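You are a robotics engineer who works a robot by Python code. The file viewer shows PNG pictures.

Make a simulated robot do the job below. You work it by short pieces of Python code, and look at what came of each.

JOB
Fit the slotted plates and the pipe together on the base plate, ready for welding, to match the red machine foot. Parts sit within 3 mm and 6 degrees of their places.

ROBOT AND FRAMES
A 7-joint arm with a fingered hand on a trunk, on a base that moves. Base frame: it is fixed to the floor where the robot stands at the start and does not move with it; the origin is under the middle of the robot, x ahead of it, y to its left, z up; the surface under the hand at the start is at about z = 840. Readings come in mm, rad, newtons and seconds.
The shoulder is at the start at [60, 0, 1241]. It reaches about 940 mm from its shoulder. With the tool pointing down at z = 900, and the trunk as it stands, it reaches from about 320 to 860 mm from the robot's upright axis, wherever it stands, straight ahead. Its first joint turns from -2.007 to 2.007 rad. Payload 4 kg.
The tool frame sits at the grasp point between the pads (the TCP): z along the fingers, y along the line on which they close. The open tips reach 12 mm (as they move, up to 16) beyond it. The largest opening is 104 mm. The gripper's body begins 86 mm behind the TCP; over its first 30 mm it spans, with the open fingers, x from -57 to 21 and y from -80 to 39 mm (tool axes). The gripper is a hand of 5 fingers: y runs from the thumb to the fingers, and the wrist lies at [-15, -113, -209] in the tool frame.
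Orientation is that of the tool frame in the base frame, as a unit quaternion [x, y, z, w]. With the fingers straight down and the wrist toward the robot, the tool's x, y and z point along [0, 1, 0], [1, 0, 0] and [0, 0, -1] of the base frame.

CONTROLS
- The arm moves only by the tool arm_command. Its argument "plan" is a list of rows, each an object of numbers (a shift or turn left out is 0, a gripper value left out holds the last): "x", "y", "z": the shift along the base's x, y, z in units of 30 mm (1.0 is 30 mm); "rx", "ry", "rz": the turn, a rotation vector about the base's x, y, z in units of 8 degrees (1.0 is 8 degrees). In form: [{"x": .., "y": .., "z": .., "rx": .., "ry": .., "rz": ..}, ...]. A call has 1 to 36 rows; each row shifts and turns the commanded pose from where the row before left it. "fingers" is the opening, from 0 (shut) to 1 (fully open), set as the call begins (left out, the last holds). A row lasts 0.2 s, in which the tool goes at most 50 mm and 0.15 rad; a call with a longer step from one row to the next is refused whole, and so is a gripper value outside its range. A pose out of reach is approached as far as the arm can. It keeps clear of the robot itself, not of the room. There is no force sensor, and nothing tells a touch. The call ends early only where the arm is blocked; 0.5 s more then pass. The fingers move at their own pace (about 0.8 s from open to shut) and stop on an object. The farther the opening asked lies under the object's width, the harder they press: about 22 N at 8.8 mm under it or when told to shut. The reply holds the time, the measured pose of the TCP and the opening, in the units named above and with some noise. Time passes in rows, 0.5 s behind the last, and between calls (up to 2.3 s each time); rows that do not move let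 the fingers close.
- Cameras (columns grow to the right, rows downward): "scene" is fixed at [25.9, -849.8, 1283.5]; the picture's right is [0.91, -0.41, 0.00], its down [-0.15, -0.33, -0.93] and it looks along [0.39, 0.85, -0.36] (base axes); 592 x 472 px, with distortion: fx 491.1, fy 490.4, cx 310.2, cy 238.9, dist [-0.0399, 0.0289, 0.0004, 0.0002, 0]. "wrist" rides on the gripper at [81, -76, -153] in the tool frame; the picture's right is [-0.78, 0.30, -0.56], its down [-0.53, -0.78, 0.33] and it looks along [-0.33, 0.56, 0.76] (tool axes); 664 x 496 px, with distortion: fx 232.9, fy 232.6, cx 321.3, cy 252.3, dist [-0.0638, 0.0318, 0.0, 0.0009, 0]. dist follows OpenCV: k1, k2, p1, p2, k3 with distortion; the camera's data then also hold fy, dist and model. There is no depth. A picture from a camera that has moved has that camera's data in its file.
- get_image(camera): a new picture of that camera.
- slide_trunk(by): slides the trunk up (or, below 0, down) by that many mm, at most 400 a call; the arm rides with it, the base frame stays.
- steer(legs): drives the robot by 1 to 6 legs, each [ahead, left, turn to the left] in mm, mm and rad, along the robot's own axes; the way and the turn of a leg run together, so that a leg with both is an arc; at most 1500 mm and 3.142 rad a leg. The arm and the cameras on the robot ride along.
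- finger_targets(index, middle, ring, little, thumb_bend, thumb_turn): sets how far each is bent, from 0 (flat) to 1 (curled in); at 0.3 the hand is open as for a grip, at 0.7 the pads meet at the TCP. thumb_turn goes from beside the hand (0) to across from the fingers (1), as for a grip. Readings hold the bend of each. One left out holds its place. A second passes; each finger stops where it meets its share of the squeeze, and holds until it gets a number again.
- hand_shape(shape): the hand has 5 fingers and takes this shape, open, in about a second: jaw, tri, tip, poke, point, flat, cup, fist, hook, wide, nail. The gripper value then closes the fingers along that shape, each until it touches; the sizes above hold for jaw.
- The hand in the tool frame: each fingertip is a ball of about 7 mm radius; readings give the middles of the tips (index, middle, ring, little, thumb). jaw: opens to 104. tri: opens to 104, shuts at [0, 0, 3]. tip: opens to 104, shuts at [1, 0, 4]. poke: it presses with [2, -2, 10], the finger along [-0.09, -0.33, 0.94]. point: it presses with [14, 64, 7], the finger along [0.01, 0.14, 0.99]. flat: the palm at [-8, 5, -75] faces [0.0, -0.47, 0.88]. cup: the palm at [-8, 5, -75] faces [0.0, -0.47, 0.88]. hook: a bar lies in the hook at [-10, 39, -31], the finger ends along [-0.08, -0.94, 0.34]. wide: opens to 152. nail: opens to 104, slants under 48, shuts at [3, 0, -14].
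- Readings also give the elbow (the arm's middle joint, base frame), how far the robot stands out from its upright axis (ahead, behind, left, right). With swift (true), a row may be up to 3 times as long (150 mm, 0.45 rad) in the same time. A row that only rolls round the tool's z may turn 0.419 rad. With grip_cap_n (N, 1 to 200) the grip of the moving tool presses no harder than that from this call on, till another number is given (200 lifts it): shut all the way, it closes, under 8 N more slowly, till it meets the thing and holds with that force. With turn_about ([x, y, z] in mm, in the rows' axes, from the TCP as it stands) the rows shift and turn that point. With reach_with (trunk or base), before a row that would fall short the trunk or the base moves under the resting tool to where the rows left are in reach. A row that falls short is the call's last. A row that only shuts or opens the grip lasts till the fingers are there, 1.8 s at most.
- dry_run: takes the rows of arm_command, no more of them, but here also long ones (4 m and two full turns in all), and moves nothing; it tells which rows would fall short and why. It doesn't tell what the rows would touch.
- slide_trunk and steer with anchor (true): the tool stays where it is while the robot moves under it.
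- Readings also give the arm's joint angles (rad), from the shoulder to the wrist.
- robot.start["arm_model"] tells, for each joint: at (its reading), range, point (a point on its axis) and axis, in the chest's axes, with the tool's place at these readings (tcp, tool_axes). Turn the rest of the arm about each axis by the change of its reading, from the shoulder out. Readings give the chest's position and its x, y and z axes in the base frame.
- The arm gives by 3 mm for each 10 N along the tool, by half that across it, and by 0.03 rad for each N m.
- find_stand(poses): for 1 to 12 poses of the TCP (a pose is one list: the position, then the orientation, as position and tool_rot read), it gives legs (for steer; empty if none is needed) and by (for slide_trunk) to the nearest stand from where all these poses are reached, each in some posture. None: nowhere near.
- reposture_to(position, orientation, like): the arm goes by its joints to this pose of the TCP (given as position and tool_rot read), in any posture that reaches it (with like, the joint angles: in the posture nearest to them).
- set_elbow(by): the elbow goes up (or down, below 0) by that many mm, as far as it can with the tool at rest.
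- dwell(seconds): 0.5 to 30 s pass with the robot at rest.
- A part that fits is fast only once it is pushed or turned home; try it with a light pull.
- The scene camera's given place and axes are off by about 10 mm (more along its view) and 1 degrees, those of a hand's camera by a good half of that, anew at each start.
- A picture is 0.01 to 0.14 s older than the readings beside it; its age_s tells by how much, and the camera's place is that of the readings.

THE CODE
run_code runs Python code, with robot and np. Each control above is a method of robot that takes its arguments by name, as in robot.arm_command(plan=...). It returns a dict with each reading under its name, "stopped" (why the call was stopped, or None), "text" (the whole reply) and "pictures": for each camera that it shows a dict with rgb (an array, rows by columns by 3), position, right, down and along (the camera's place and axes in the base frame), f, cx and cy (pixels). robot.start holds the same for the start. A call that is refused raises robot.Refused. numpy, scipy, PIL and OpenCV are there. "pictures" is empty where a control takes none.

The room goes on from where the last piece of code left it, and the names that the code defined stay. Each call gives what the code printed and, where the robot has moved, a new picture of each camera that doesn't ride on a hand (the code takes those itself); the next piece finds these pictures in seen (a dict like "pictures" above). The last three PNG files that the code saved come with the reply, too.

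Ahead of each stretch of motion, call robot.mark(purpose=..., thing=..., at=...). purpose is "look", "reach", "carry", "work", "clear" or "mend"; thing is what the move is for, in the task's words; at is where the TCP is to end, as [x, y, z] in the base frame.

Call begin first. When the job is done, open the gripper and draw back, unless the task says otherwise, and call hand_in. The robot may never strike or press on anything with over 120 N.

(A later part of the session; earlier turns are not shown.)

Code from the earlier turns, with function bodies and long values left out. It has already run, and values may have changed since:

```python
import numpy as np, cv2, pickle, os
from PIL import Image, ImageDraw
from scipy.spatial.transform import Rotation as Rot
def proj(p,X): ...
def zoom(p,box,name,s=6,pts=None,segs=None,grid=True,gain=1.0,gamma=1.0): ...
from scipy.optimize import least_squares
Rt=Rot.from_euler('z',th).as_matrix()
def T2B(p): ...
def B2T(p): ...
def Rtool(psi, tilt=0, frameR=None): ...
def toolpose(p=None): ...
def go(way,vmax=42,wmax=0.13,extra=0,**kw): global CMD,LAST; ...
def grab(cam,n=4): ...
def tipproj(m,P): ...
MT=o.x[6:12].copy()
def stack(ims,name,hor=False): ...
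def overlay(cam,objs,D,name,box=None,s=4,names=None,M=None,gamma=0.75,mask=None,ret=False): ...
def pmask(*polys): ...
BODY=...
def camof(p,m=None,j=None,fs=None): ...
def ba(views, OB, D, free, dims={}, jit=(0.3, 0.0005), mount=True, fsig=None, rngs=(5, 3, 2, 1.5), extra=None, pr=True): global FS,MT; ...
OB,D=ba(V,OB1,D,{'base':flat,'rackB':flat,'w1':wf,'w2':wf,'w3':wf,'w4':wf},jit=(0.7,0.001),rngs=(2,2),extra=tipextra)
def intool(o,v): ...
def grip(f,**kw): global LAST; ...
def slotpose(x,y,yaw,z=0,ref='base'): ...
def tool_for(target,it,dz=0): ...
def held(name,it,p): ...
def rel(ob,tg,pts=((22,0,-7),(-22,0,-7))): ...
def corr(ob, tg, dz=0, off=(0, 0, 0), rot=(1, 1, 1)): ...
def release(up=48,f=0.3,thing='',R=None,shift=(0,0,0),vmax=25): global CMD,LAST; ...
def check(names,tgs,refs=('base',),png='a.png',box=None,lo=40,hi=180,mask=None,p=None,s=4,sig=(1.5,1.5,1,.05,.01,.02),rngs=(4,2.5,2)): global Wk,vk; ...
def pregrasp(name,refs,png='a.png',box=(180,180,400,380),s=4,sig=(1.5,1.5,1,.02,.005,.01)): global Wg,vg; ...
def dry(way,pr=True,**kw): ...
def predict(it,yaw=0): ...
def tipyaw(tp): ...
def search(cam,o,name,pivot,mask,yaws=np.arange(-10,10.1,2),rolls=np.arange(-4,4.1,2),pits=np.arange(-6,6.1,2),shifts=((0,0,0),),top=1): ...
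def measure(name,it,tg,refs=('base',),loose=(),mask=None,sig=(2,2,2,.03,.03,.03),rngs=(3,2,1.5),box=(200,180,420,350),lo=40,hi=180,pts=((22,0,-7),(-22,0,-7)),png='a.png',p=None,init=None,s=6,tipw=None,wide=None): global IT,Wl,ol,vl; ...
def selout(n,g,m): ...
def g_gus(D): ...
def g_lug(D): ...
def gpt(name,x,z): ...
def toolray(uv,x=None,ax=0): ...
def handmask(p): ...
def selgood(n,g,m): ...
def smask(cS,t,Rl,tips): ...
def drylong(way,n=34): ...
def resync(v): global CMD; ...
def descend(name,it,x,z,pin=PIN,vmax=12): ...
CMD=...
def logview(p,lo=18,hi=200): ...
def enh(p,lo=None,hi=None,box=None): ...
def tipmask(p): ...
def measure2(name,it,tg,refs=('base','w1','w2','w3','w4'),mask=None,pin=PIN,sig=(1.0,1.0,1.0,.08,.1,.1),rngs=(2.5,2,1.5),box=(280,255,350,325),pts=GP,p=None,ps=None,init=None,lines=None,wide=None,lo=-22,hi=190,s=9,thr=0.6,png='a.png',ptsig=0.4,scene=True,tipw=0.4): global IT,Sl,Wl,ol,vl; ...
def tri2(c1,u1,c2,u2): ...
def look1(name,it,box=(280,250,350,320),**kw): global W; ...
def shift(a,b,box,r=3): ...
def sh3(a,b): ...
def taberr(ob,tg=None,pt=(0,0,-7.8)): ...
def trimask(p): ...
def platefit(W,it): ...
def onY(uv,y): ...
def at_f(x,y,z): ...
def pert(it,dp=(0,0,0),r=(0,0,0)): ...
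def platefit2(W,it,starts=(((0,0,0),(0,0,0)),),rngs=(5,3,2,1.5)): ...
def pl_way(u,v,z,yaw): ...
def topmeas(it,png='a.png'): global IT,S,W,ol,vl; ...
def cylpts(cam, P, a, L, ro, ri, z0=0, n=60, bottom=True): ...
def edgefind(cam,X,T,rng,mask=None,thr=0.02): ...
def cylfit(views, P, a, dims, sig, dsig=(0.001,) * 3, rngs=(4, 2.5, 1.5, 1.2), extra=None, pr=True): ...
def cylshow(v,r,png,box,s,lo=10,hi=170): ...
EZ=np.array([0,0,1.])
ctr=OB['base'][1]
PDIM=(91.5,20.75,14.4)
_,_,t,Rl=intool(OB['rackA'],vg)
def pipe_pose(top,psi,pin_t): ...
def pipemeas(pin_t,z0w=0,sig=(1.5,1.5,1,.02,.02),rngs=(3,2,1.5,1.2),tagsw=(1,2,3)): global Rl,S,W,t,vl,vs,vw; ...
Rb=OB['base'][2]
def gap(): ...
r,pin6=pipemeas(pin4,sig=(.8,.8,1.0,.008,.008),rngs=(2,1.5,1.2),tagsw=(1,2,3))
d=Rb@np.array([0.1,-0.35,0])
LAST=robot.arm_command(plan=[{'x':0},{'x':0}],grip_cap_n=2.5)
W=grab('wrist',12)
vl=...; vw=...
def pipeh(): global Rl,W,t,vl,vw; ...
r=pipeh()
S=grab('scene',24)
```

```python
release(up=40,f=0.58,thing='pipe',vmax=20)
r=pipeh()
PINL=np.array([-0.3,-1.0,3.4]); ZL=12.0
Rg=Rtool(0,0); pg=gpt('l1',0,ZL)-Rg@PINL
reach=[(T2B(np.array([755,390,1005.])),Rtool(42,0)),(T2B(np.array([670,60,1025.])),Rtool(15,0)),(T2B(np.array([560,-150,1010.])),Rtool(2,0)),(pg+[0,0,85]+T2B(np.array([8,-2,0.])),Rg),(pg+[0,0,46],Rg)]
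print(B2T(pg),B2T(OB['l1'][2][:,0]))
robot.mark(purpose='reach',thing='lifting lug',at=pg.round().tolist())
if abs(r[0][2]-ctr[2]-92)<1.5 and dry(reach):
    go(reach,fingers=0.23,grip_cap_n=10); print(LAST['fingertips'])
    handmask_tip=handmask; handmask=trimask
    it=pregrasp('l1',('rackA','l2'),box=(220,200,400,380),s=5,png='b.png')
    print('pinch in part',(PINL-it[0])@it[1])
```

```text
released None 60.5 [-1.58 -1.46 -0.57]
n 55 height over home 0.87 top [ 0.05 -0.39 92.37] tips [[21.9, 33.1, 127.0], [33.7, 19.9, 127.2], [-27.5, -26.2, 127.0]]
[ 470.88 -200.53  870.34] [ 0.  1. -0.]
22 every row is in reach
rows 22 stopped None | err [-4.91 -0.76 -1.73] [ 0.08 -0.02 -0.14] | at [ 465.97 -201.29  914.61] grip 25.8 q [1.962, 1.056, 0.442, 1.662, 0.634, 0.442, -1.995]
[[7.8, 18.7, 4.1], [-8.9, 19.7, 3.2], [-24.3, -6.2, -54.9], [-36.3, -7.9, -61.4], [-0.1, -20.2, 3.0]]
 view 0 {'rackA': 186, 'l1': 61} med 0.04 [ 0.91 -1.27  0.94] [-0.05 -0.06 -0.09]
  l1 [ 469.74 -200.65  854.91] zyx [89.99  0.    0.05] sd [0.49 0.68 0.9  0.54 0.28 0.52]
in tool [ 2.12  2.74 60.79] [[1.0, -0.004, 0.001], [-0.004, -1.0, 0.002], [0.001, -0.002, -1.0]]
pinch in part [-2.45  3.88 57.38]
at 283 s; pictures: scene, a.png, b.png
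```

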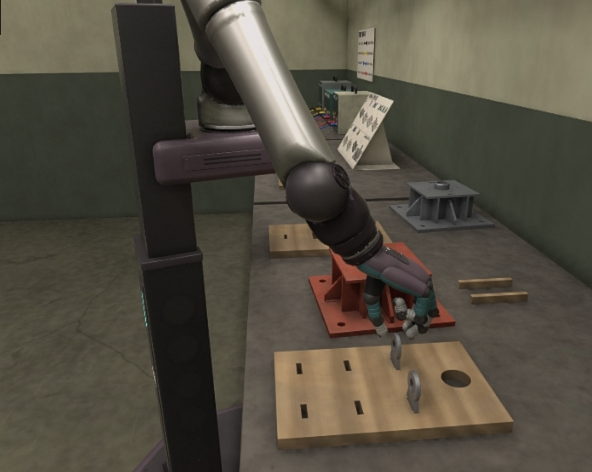

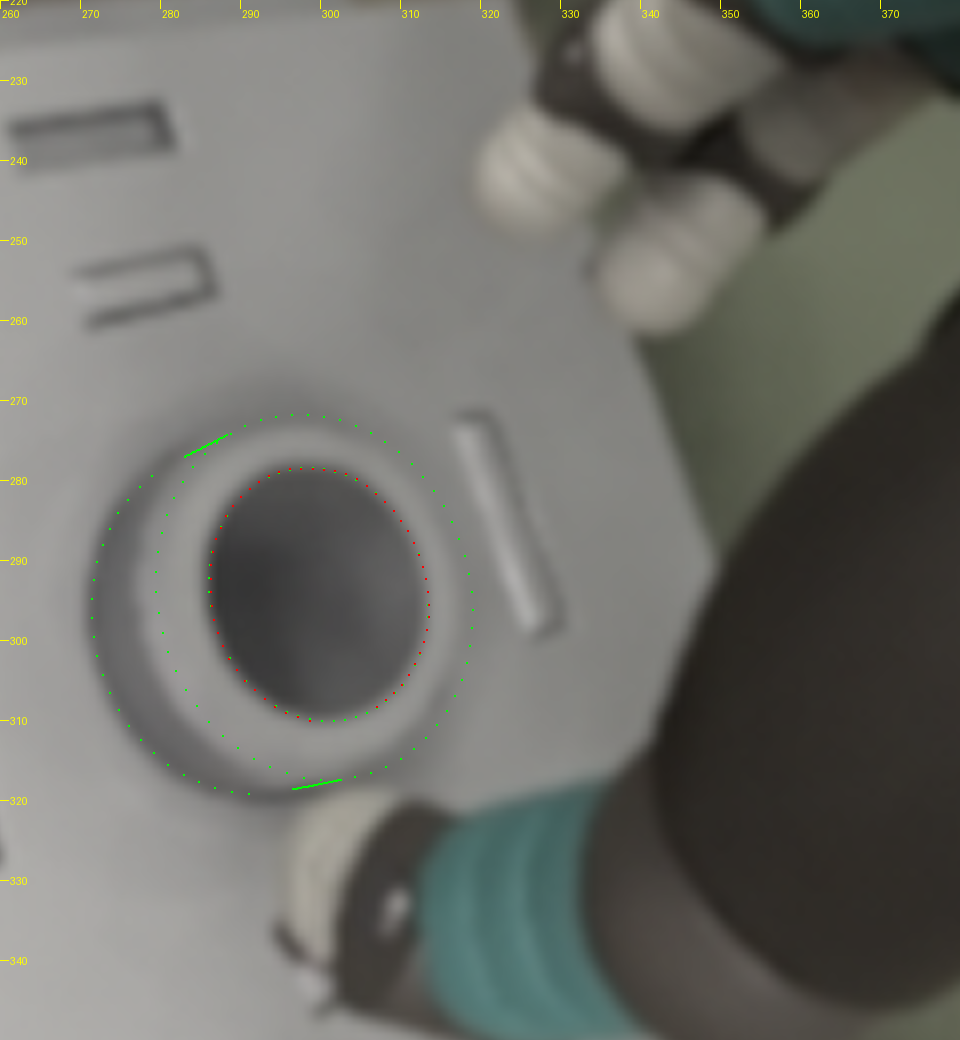

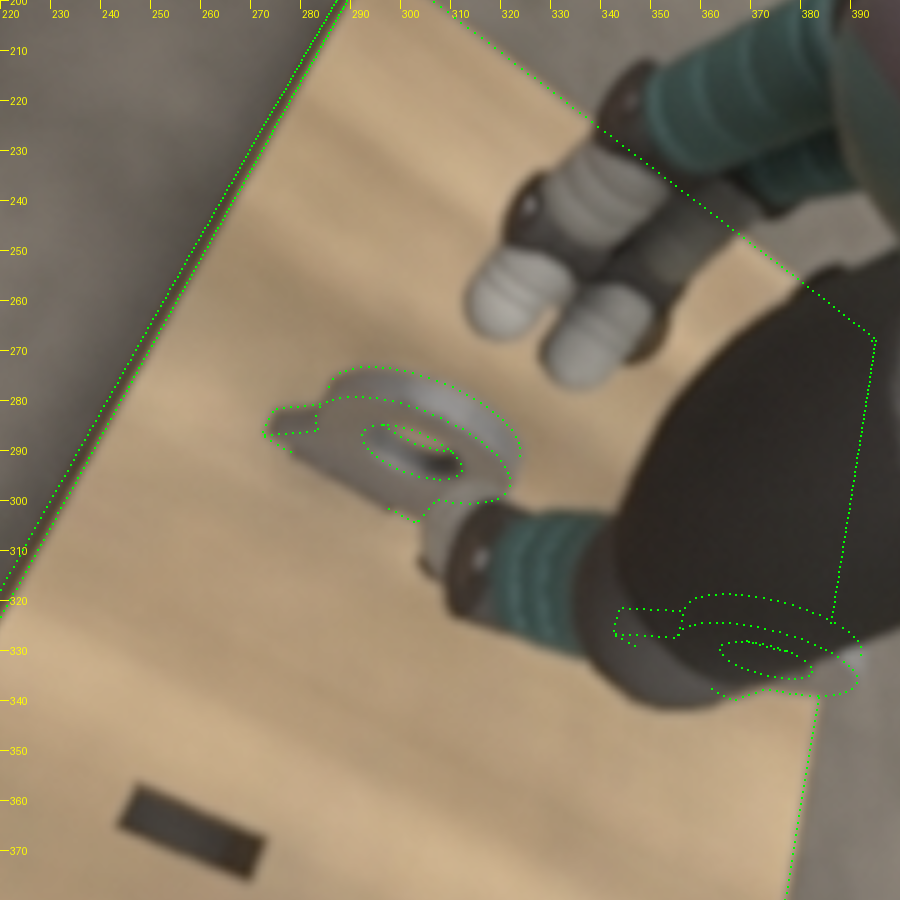

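```python
IT0=descend('l1',it,0,12.6,pin=PINL,vmax=11)
W=grab('wrist',6); v=dict(p=W,mask=trimask(W)|pmask([(275,245),(350,245),(350,310),(275,310)]),names=['rackA']); ba([v],OB,D,{},jit=(3,0.004),mount=False,rngs=(8,5,3,2))
it=intool(OB['l1'],v)[:2]; q=(PINL-it[0])@it[1]; print('pinch in part',q)
if abs(q[0])<2.5 and abs(q[1])<2.5 and 10<q[2]<14.5:
    grip(0,grip_cap_n=10); IT0=it
    W=grab('wrist',12); Wp=W
    overlay(enh(camof(W),10,170),OB,D,'a.png',box=(270,215,380,335),s=9,names=['l1'],gamma=0.8)
    S=grab('scene',12); zoom(S,(360,300,440,380),'b.png',s=12,gamma=0.8)
```

```text
rows 6 stopped None | err [-2.39 -1.18 -0.76] [ 0.11  0.02 -0.12] | at [ 472.4  -199.26  870.81] grip 25.8 q [1.878, 1.148, 0.346, 1.611, 0.848, 0.436, -2.199]
 view 0 {'rackA': 387} med 0.04 [ 0.86 -1.45 -0.64] [ 0.02 -0.06 -0.08]
pinch in part [-0.25 -2.41 11.88]
grip 0.9 [[7.7, 6.1, 3.8], [-9.0, 5.2, 4.0], [-24.9, -7.1, -60.5], [-35.2, -7.8, -65.6], [-0.4, -9.2, 3.1]] [0.7, 0.7, 0.98, 1.0, 0.69, 1.0] stopped None at [ 471.87 -199.22  870.57] t 286.2
at 286 s; pictures: scene, a.png, b.png
```

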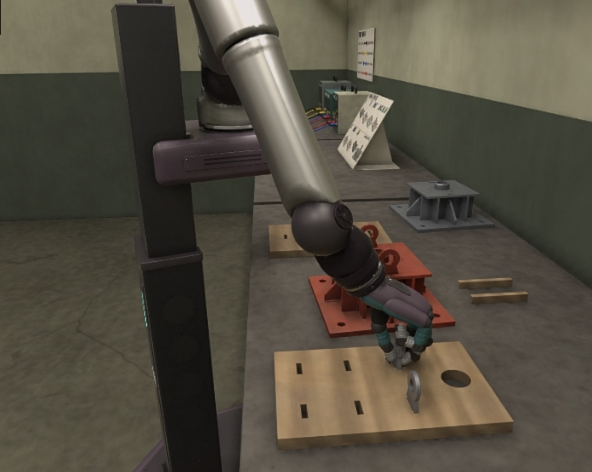

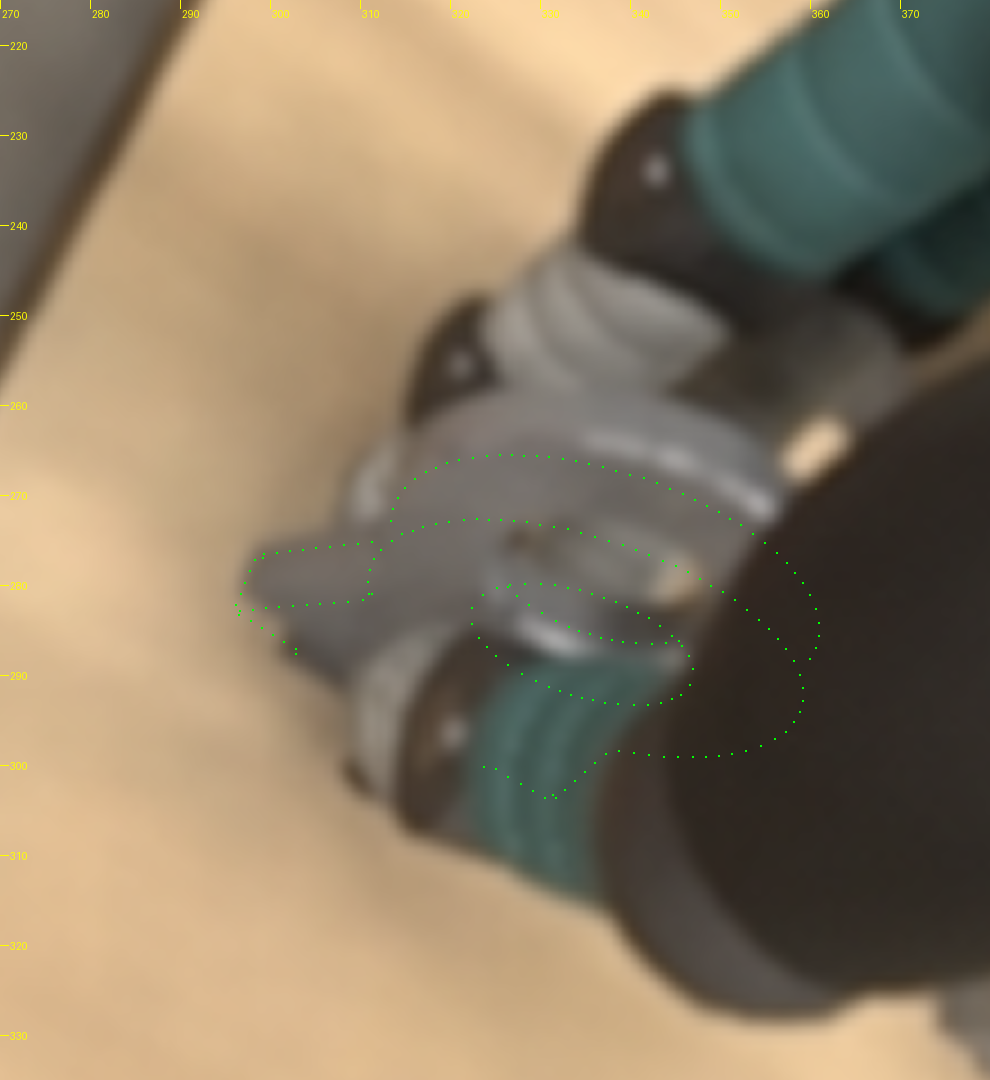

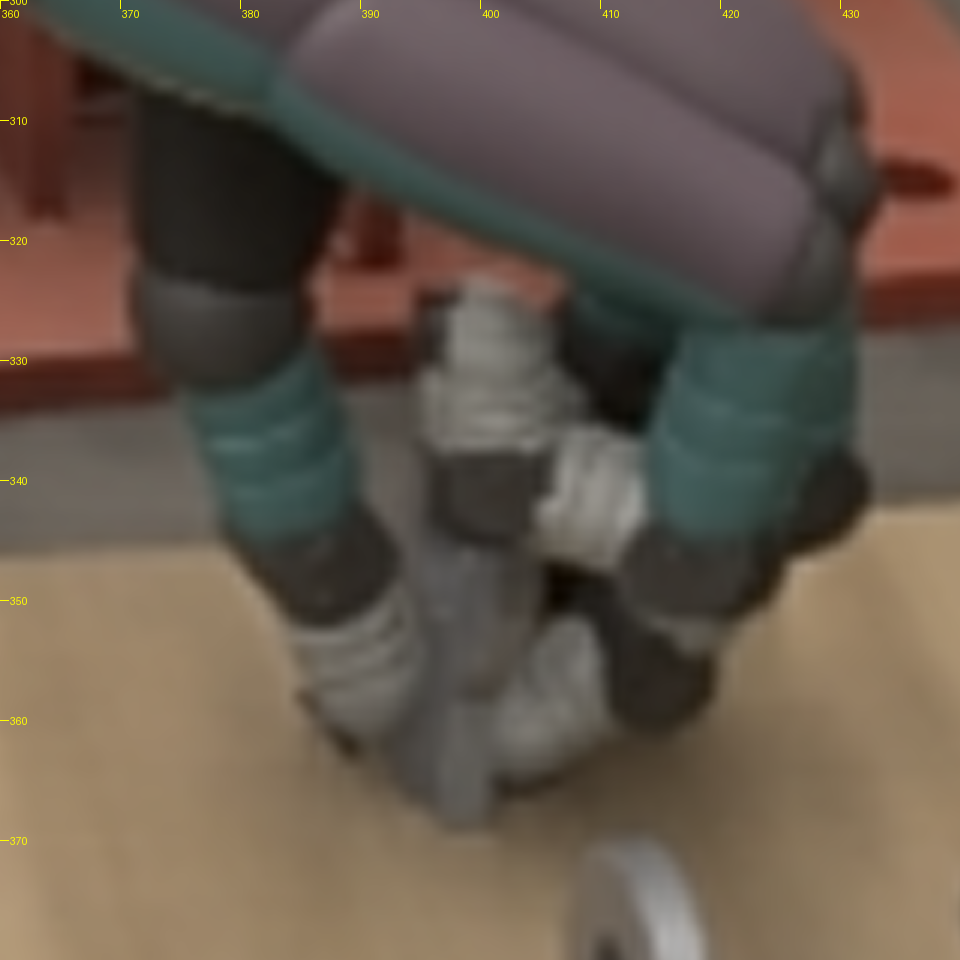

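```python
TG=slotpose(0,62,180,z=0,ref='top'); print(B2T(TG[0]),B2T(TG[1][:,0]))
robot.mark(purpose='carry',thing='lifting lug',at=(TG[0]+[0,0,15]).round().tolist())
go([(CMD[0]+[0,0,30],CMD[1])],vmax=7,extra=1); print(LAST['fingertips'])
W=grab('wrist',16); S=grab('scene',24)
def lugmask(p):
    tp=tipproj(MT,p['tips']); dx,dy=tp[4]-tipproj(MT,np.array([-0.4,-9.2,3.1]))[0]
    th_=[(u+dx,v+dy) for u,v in [(322,282.5),(313,284.5),(307,290),(305.5,301),(312,306),(316,310),(325,314)]]
    return pmask(BODY,[(388,190),(380,250),(364,261),(353,271),(346,282),(342,286),(330,286)]+[(round(u),round(v)) for u,v in th_]+[(343,331),(358,334),(425,318)])
LP=((11,0,-6),(-11,0,-6),(0,0,46))
ob=measure2('l1',IT0,(OB['l1'][1]+[0,0,30],OB['l1'][2]),refs=('rackA',),p=W,ps=S,mask=lugmask(W),pin=PINL,wide=dict(rolls=np.arange(2,21,2),yaws=np.arange(-4,4.1,2),pits=np.arange(-4,4.1,2),shifts=((0,0,0),(0,-1.5,0))),sig=(1.5,1.5,1.5,.3,.1,.1),box=(285,240,370,315),pts=LP,tipw=1.0)
```

```text
[769.29 552.08 922.66] [-0.99 -0.1   0.  ]
rows 7 stopped None | err [-2.94 -2.44 -1.73] [ 0.13 -0.02 -0.28] | at [ 471.85 -200.52  899.84] grip 0.0 q [1.773, 1.047, 0.204, 1.646, 1.016, 0.538, -2.262]
[[7.7, 6.1, 3.8], [-9.0, 5.2, 4.0], [-24.8, -5.5, -64.3], [-37.4, -5.8, -71.0], [-0.4, -9.2, 3.1]]
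search [(np.float64(0.0362), -4.0, 20.0, -4.0, (0, -1.5, 0)), (np.float64(0.035), -2.0, 20.0, -4.0, (0, -1.5, 0)), (np.float64(0.035), -4.0, 20.0, -2.0, (0, -1.5, 0))]
n 88 8 x [  0.15  -1.84  -0.78  23.23 -10.57  -2.37] sd [0.22 0.15 0.31 0.46 0.57 0.61] sd at tab [0.25 0.17 0.28] jit [ 0.51 -0.23  0.4 ]
part vs place: shift [2.46 3.28 1.47] turn [ 23.18 -10.58  -2.4 ] | points [[3.39, 4.76, 3.92], [3.78, 6.46, 0.18], [-6.13, -14.54, -3.01]]
tips in part [[7.9, -7.1, 12.8], [-1.1, 7.2, 9.0]]
at 288 s; pictures: scene, a.png, b.png
```

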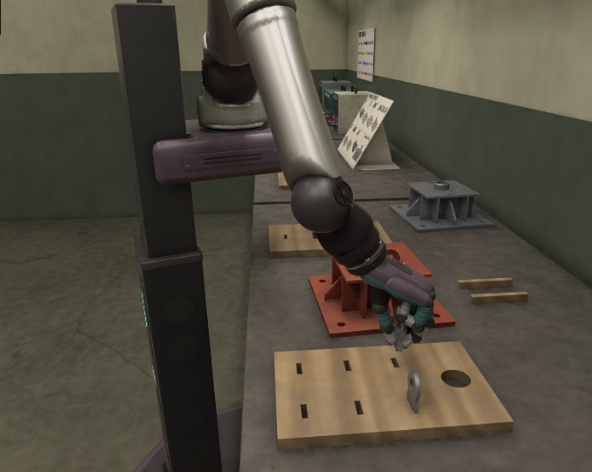

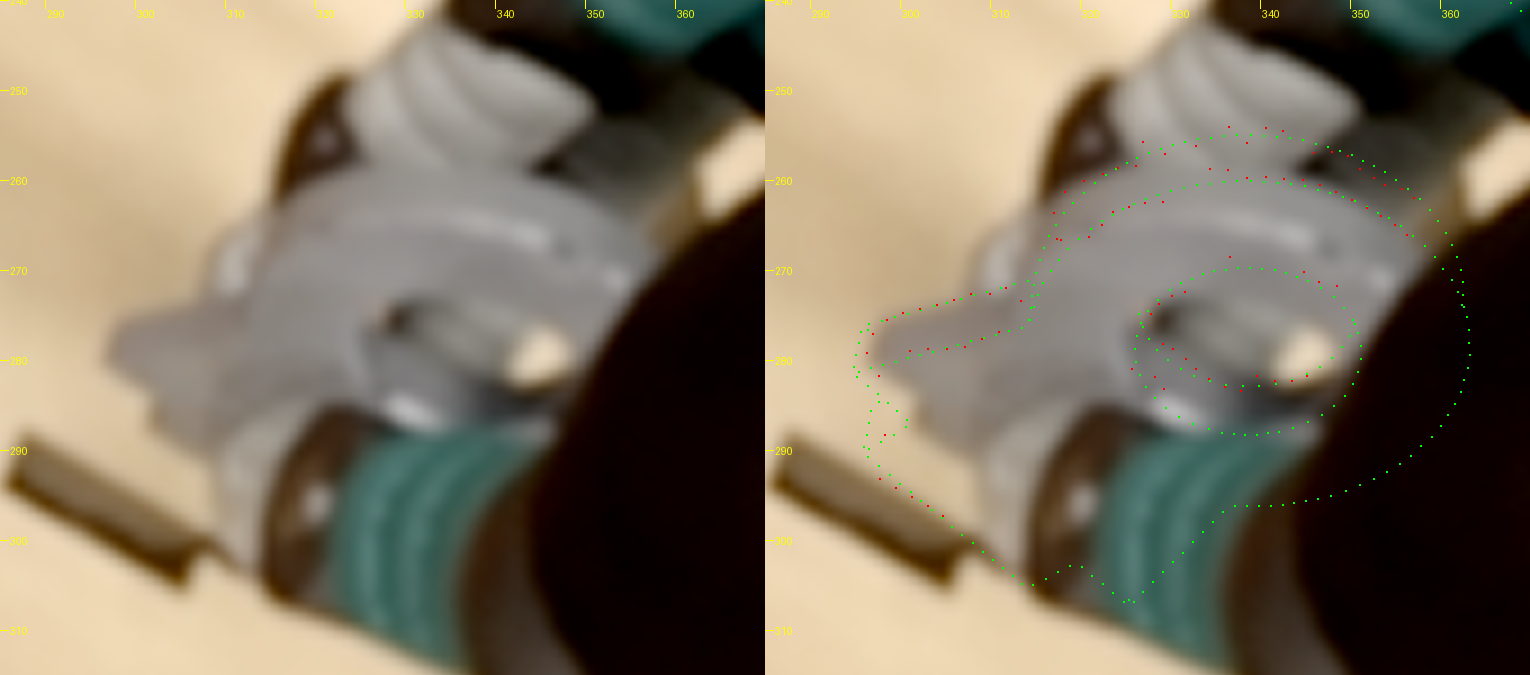

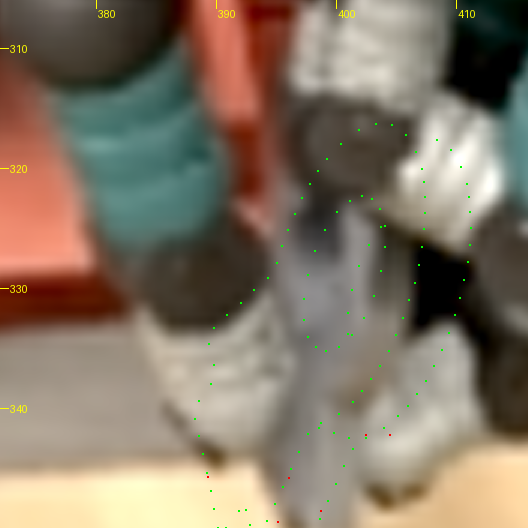

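```python
def rolled(it,deg,pin=PINL,ax=0):
    rv=np.zeros(3); rv[ax]=np.radians(deg); dR=it[1]@Rot.from_rotvec(rv).as_matrix()@it[1].T; return (pin+dR@(it[0]-pin),dR@it[1])
it_=rolled(IT0,8)
ob=measure2('l1',it_,(OB['l1'][1]+[0,0,30],OB['l1'][2]),refs=('rackA',),p=W,ps=S,mask=lugmask(W),pin=PINL,init=[((18.5,3,0),(296.3,280.8)),((18.5,-3,0),(298,275))],lines=[((11,3,-6),(-11,3,-6),[(303,288.5),(307,291.3)])],sig=(1.5,1.5,1.5,.1,.05,.05),box=(285,240,370,315),pts=LP,tipw=1.0,rngs=(2,1.5,1.2),ptsig=0.6)
```

```text
pt res [-0.3 -0.4  0.1  0.4 -0.3 -0.4 -0. ]
n 56 14 x [ 0.01 -2.33  1.84 -6.39 -1.44  2.07] sd [0.17 0.16 0.24 0.25 0.63 0.53] sd at tab [0.22 0.17 0.23] jit [ 0.51 -0.23  0.4 ]
part vs place: shift [ 0.33 -1.49  1.68] turn [ 1.56 -1.58  1.93] | points [[0.49, -0.95, 2.0], [0.51, -1.69, 1.38], [-0.92, -2.76, 1.65]]
tips in part [[7.5, -7.3, 9.9], [0.0, 8.3, 10.4]]
at 288 s; pictures: a.png, b.png
```

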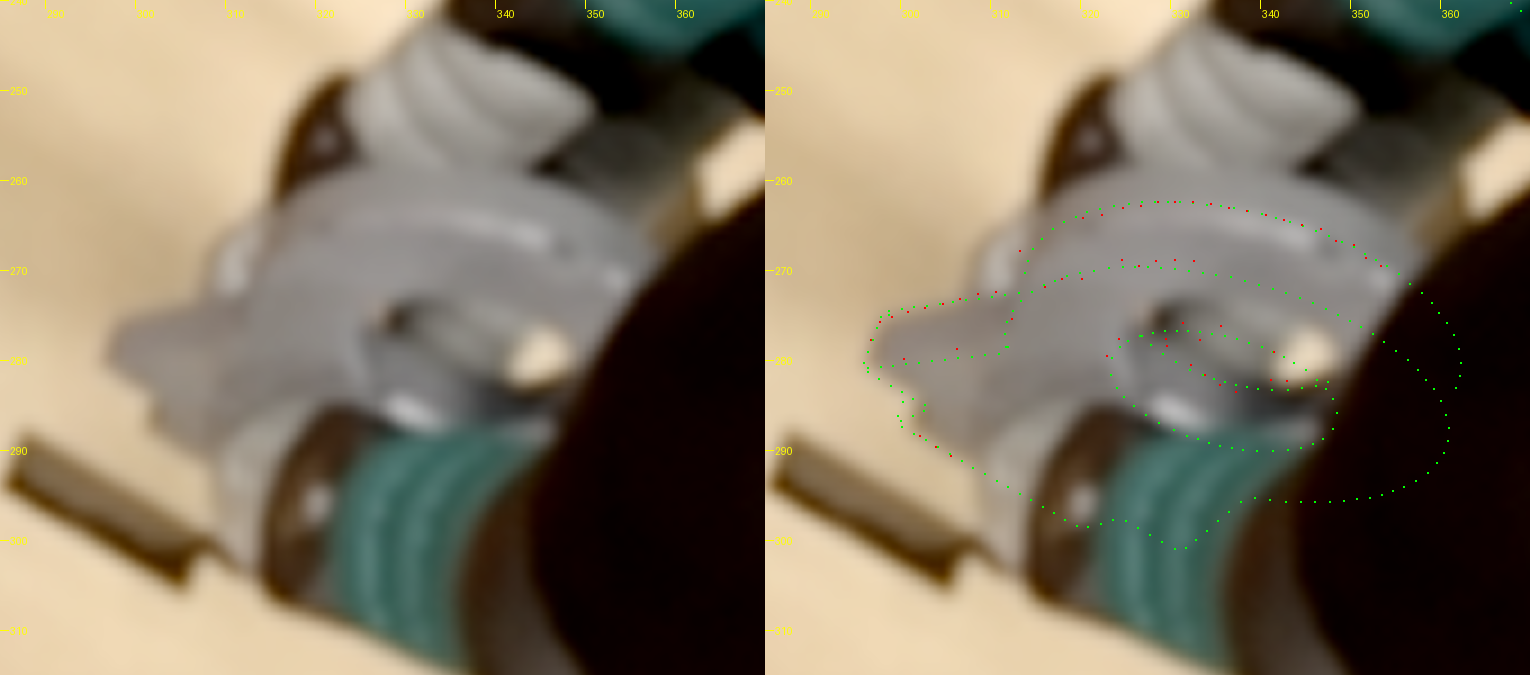

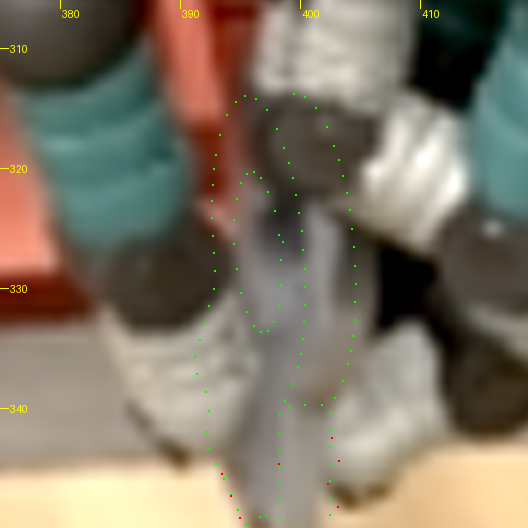

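```python
W=grab('wrist',32); S=grab('scene',32); WL0,SL0=W,S
box=(290,248,365,298); zoom(enh(W,50,200,box),box,'a.png',s=18,gamma=1)
box=(382,312,418,360); zoom(enh(S,30,190,box),box,'b.png',s=22,gamma=0.9)
```

```text
at 288 s; pictures: a.png, b.png
```

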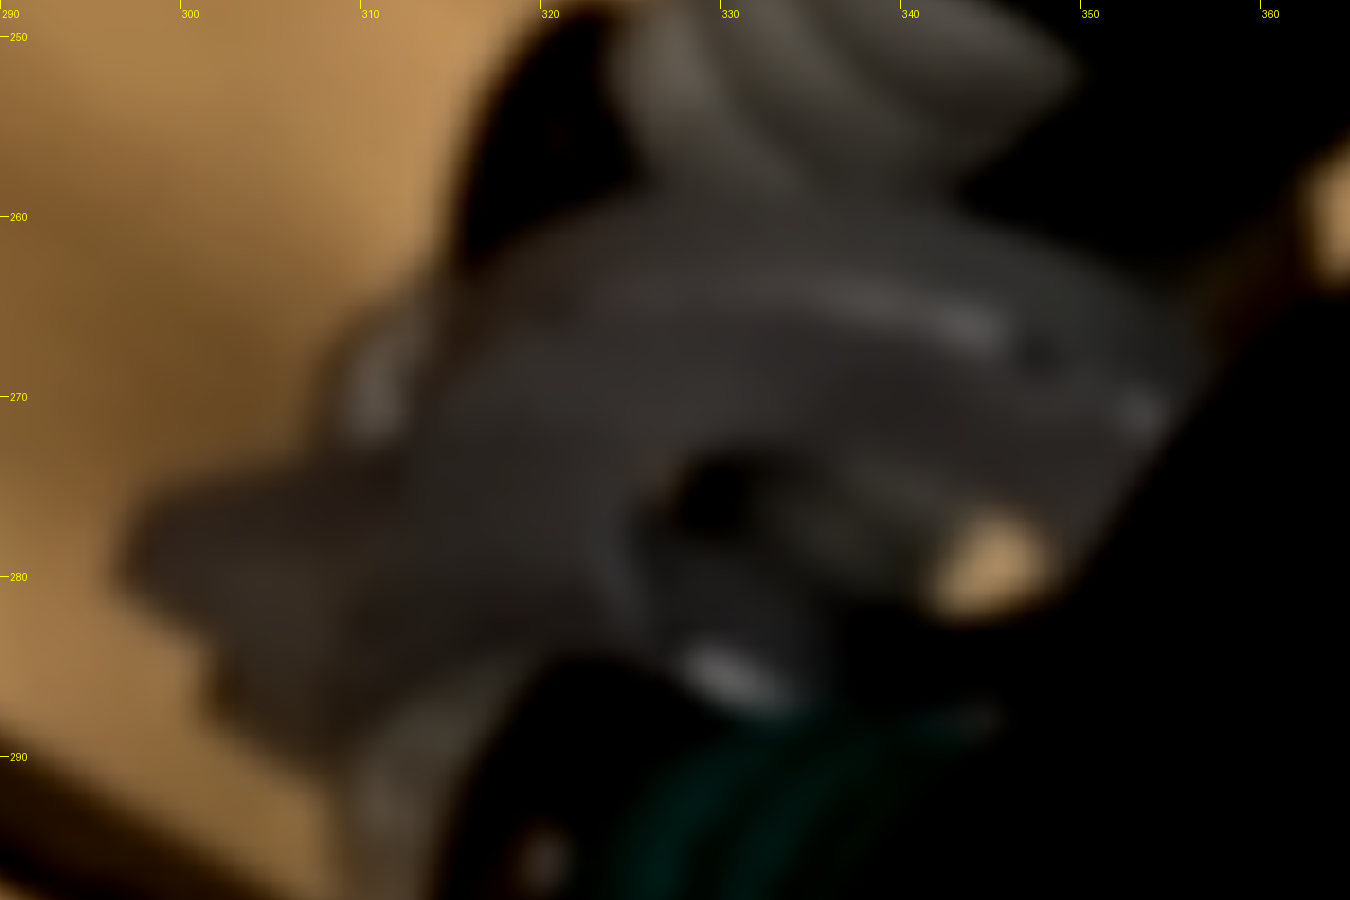

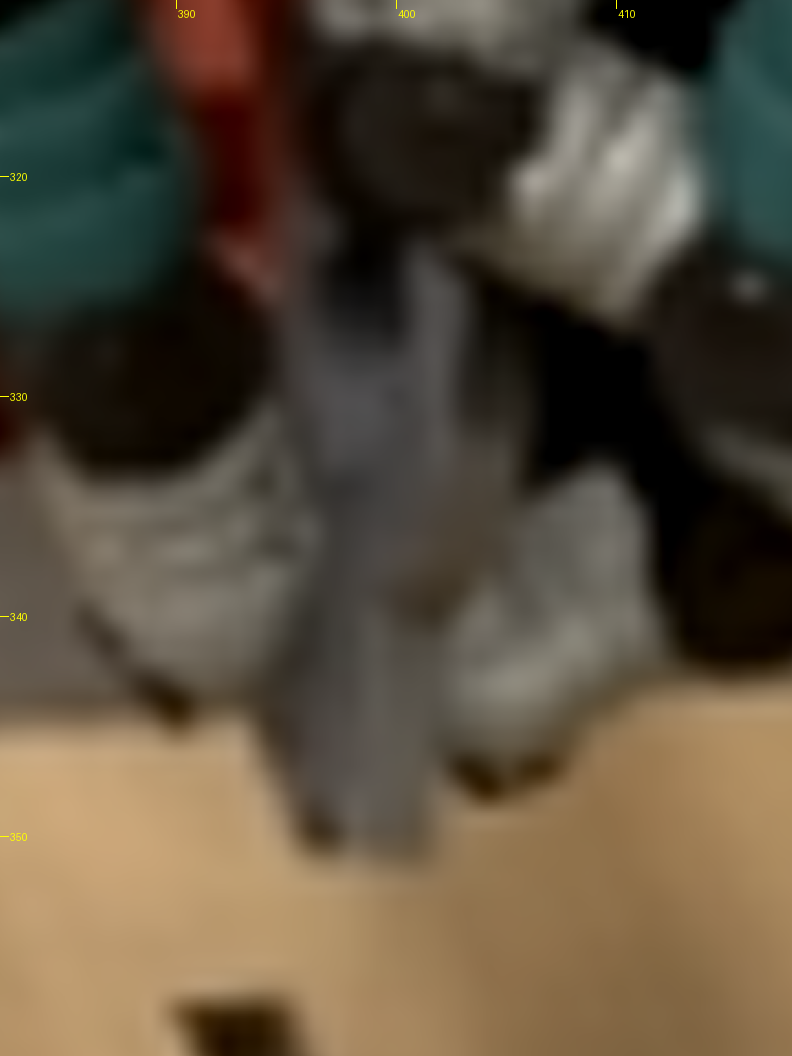

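```python
an=np.linspace(0,2*np.pi,721); ar=np.linspace(np.radians(-43),np.radians(223),500); ln=lambda a,b:np.linspace(np.array(a,float),np.array(b,float),200)
nk=(18.4*np.cos(np.radians(43)),28.2-18.4*np.sin(np.radians(43)))
def CV(n,y):
    if n=='ring': return np.c_[18.4*np.cos(ar),0*ar+y,28.2+18.4*np.sin(ar)]
    if n=='hole': return np.c_[9.5*np.cos(an),0*an+y,28.2+9.5*np.sin(an)]
    if n=='side+': return ln((18.5,y,0),(nk[0],y,nk[1]))
    if n=='side-': return ln((-18.5,y,0),(-nk[0],y,nk[1]))
    if n=='end+': return ln((18.5,-4,0),(18.5,4,0))
    if n=='end-': return ln((-18.5,-4,0),(-18.5,4,0))
    if n=='shoulder': return ln((-20,y,0),(20,y,0))
    if n=='tab': return ln((-13,y*0.75,-6),(13,y*0.75,-6))
def curvefit(o0,obs,extra=None,sig=(2,2,2,.2,.2,.2),piv=(0,0,12)):
    k,P0,R0=o0; pv=P0+R0@np.array(piv,float); sg=np.array(sig)
    def pose(x): dR=R0@Rot.from_rotvec(x[3:]).as_matrix()@R0.T; return (k,pv+dR@(P0-pv)+R0@x[:3],dR@R0)
    def res(x):
        _,p_,R_=pose(x); out=[]
        for cam,n,y,us in obs:
            C_=proj(cam,CV(n,y)@R_.T+p_)
            for u in np.array(us,float):
                i=min(np.argmin(((C_-u)**2).sum(1)),len(C_)-2); t_=C_[i+1]-C_[i]; t_/=np.linalg.norm(t_); out.append((u-C_[i])@np.array([-t_[1],t_[0]]))
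        return np.array(out)
    q=least_squares(lambda x:np.r_[res(x)/0.35,x/sg,extra(pose(x)) if extra else []],np.zeros(6),x_scale=sg,loss='soft_l1'); C=np.linalg.inv(q.jac.T@q.jac)
    print('res',res(q.x).round(1),'x',q.x*[1,1,1,57.3,57.3,57.3],'sd',np.sqrt(np.diag(C))*[1,1,1,57.3,57.3,57.3]); return pose(q.x)
cw=dict(vl['cam'],rgb=W['rgb']); _,_,t,Rl=intool(OB['rackA'],vl); cs=camof(S)
v2=dict(p=S,mask=cv2.circle(np.zeros((472,592),np.uint8),(395,300),75,1,-1),names=['rackA','l2']); ba([v2],OB,D,{},jit=(0.5,0.001),mount=False,rngs=(2,1.5)); cs=v2['cam']
obsw=[('ring',-3,[(317,262.6),(321,260.2),(325,258.7),(344,259.6),(349,261.8),(354,264.5)]),('hole',3,[(328,274),(332,272.5),(337,273),(345,276),(349,279),(324.3,278),(325.5,283)]),('hole',-3,[(338,280.7),(343,282.4),(347,281.8)]),('side+',-3,[(300,274.6),(306,273.5)]),('end+',0,[(297.3,277),(296.2,280)]),('shoulder',3,[(298,282),(300.5,283.5)]),('tab',3,[(303,289.2),(307,291.5)])]
obss=[('end-',0,[(399,351.2),(401,351.2)]),('side-',-3,[(401.7,349),(402.3,344)]),('tab',3,[(393.8,346),(395,349)]),('ring',-3,[(406,331),(405.5,335)])]
i_=rolled(IT0,6); o0=('lug',t+Rl@i_[0]+OB['l1'][2]@np.array([0,-2,1.5]),Rl@i_[1])
ob=curvefit(o0,[(cw,)+x for x in obsw]+[(cs,)+x for x in obss])
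ITL=((ob[1]-t)@Rl,Rl.T@ob[2]); print(ITL,'tips in part',((W['tips'][[0,1,4]]-ITL[0])@ITL[1]).round(1)); rel(ob,(OB['l1'][1]+[0,0,30],OB['l1'][2]),LP)
oo=dict(OB); oo['l1']=ob
box=(290,248,365,305); overlay(enh(cw,20,180,box),oo,D,'a.png',box=box,s=16,gamma=0.8,names=['l1'])
box=(382,312,418,360); overlay(enh(cs,30,190,box),oo,D,'b.png',box=box,s=20,gamma=0.8,names=['l1'])
```

```text
view 0 {'rackA': 232, 'l2': 31} med 0.09 [ 0.17  0.48 -0.26] [-0.   -0.01  0.01]
res [-0.4 -0.1 -0.2 -0.   0.3  0.3  0.3 -0.3 -0.1 -0.1 -0.7  0.3 -0.5  1.  -0.4 -0.7  0.1  0.4  0.2  0.2  0.   0.1 -0.1  0.1 -0.1  0.1 -0.   0.   0.3  0.3  0.
 -0.2] x [-0.25 -1.14 -0.06  1.68 -0.9  -0.62] sd [0.21 0.17 0.28 0.35 0.67 0.69]
(array([-0.14, -1.85, 13.61]), array([[ 1.  ,  0.01, -0.01],
       [ 0.01, -0.99,  0.13],
       [-0.01, -0.13, -0.99]])) tips in part [[ 8.  -6.5 10.7]
 [-8.7 -5.8 10.6]
 [-0.2  8.7  9.4]]
part vs place: shift [ 0.03 -0.82  1.77] turn [ 7.63 -0.87 -0.7 ] | points [[0.12, -0.17, 1.98], [0.13, 0.12, 1.67], [-0.71, -6.93, 1.36]]
at 288 s; pictures: a.png, b.png
```

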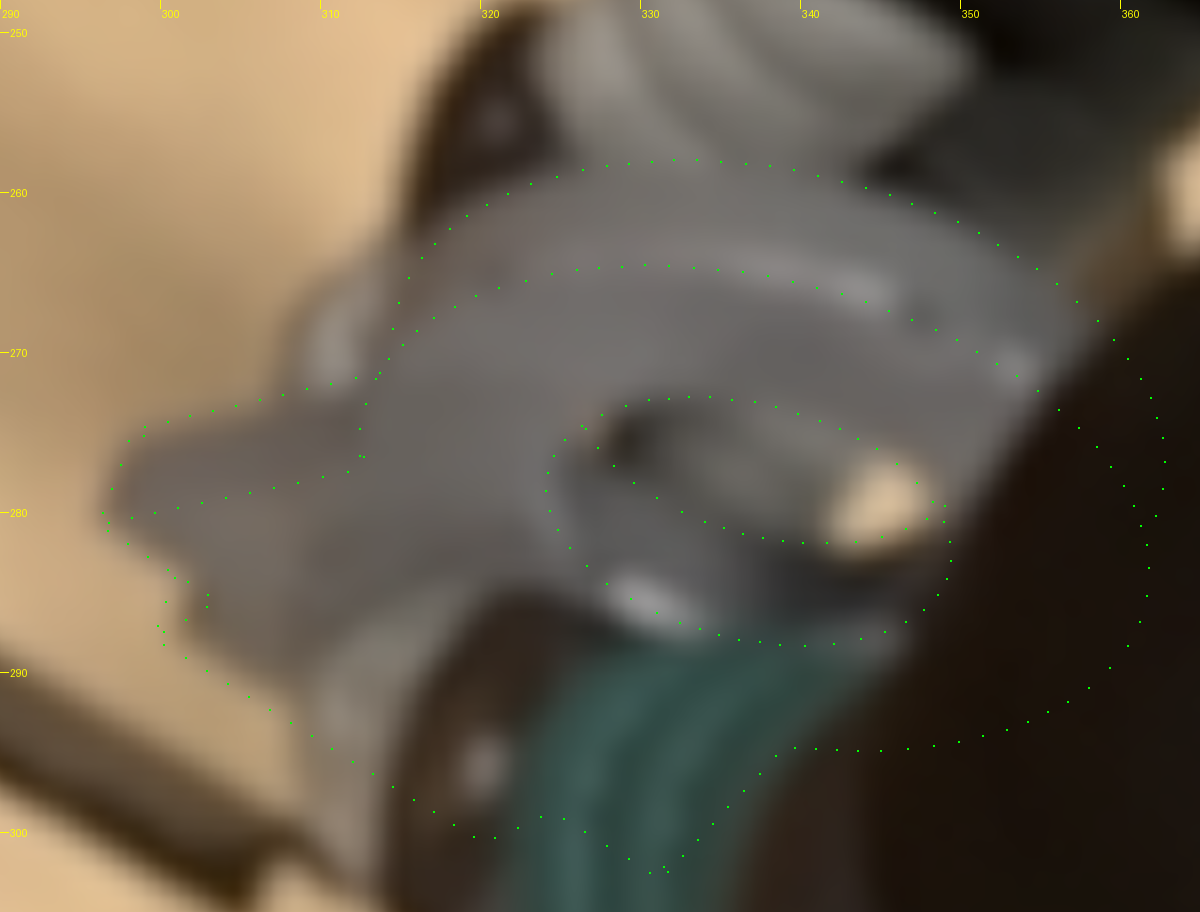

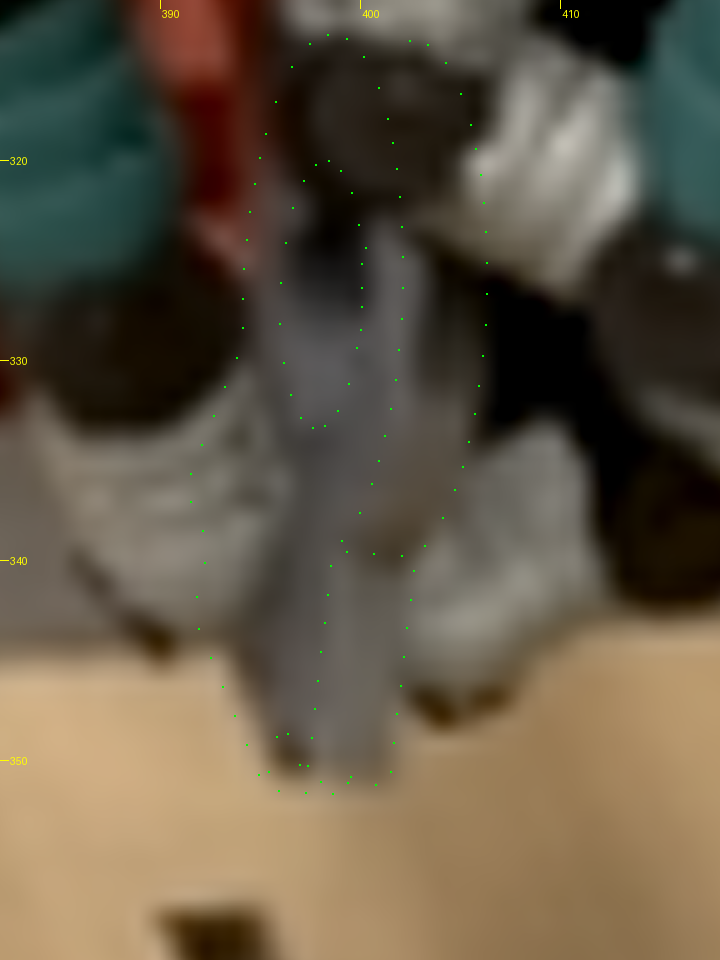

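```python
pe,Re=tool_for(TG,ITL,15); print(B2T(pe),Rt.T@Re)
def Rpart(psi,f): return Rtool(psi,0)@Rot.from_euler('x',-7.6*f,degrees=True).as_matrix()
way=[(CMD[0]+T2B(np.array([25,10,45.])),Rpart(2,0.05)),(T2B(np.array([600,-110,995.])),Rpart(18,0.2)),(T2B(np.array([715,220,1010.])),Rpart(60,0.6)),(pe+T2B(np.array([-8,-50,48.])),Rpart(92,0.95)),(pe+[0,0,16],Re),(pe,Re)]
if dry(way,vmax=40): go(way,vmax=40,extra=2)
print(LAST['fingertips'])
def lugmeas(name,it,ref,refs=('base','top'),adj=True):
    global W,S,vl,t,Rl,cs
    W=grab('wrist',24); S=grab('scene',24); m=trimask(W)|lugmask(W)|pmask([(293,272),(312,258),(360,255),(360,300),(300,296)])
    t,Rl=toolpose(W); c=camof(W); X,_,_=cylpts(c,ctr+[0,0,92.],EZ,17,22.5,15); cv2.fillConvexPoly(m,cv2.convexHull(proj(c,X).astype(np.int32)),1)
    oo=dict(OB); oo.pop(name); vl=dict(p=W,mask=m,names=list(refs)); ba([vl],oo,D,{},jit=(3,0.004),mount=False,rngs=(8,5,3,1.5))
    _,_,t,Rl=intool(OB['base'],vl); ob=('lug',t+Rl@it[0],Rl@it[1]); oo[name]=ob
    print('ring',shift(ref['rgb'],W['rgb'],(318,252,352,284),2),'thumb',shift(ref['rgb'],W['rgb'],(311,284,330,301),2),'index',shift(ref['rgb'],W['rgb'],(319,248,345,260),2))
    rel(ob,TG,LP)
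    box=(280,245,365,315); e=enh(vl['cam'],20,170,box); im1=overlay(e,oo,D,'a.png',box=box,s=9,gamma=0.8,ret=True); zoom(e,box,'a.png',s=9,gamma=0.8); stack([Image.open('a.png').copy(),im1],'a.png',True)
    cs=camof(S); ms=np.zeros((472,592),np.uint8); q=proj(cs,ob[1]+[0,0,20])[0]; cv2.rectangle(ms,(int(q[0]-16),int(q[1]-50)),(int(q[0]+26),int(q[1]+10)),1,-1)
    v2=dict(p=S,mask=ms,names=['base','top','g2','g3','w1','w2','w4']); ba([v2],oo,D,{},jit=(0.01,0.001),mount=False,rngs=(1.5,1.2),pr=False); cs=v2['cam']
    q=q.astype(int); box=(q[0]-16,q[1]-16,q[0]+16,q[1]+18); e=enh(cs,25,130,box); im1=overlay(e,oo,D,'b.png',box=box,s=20,gamma=0.8,ret=True,names=[name,'top']); zoom(e,box,'b.png',s=20,gamma=0.8); stack([Image.open('b.png').copy(),im1],'b.png',True)
    return ob
ob=lugmeas('l1',ITL,WL0)
```

```text
[768.97 552.06 951.39] [[-0.99 -0.11 -0.  ]
 [-0.11  0.99  0.13]
 [-0.01  0.13 -0.99]]
25 every row is in reach
rows 27 stopped None | err [-0.22 -1.88 -2.75] [-0.17 -0.04 -0.17] | at [768.75 550.18 948.64] grip 0.5 q [0.225, 1.25, 0.431, 1.073, 0.513, 0.803, -1.813]
[[9.8, 6.3, 4.2], [-9.0, 5.2, 4.0], [-24.9, -4.5, -65.2], [-37.4, -5.8, -71.0], [-0.4, -9.2, 3.1]]
 view 0 {'base': 300, 'top': 269} med 0.07 [0.38 0.17 0.46] [-0.13 -0.01  0.02]
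ring (np.float64(-0.75), np.float64(-1.75), 0.531) thumb (np.float64(0.0), np.float64(-0.5), 0.816) index (np.float64(-1.0), np.float64(-0.375), 0.798)
part vs place: shift [ 0.04  2.08 12.47] turn [ 0.31  0.02 -0.15] | points [[0.04, 2.08, 12.47], [0.04, 2.14, 12.48], [0.06, 1.83, 12.47]]
at 294 s; pictures: scene, a.png, b.png
```

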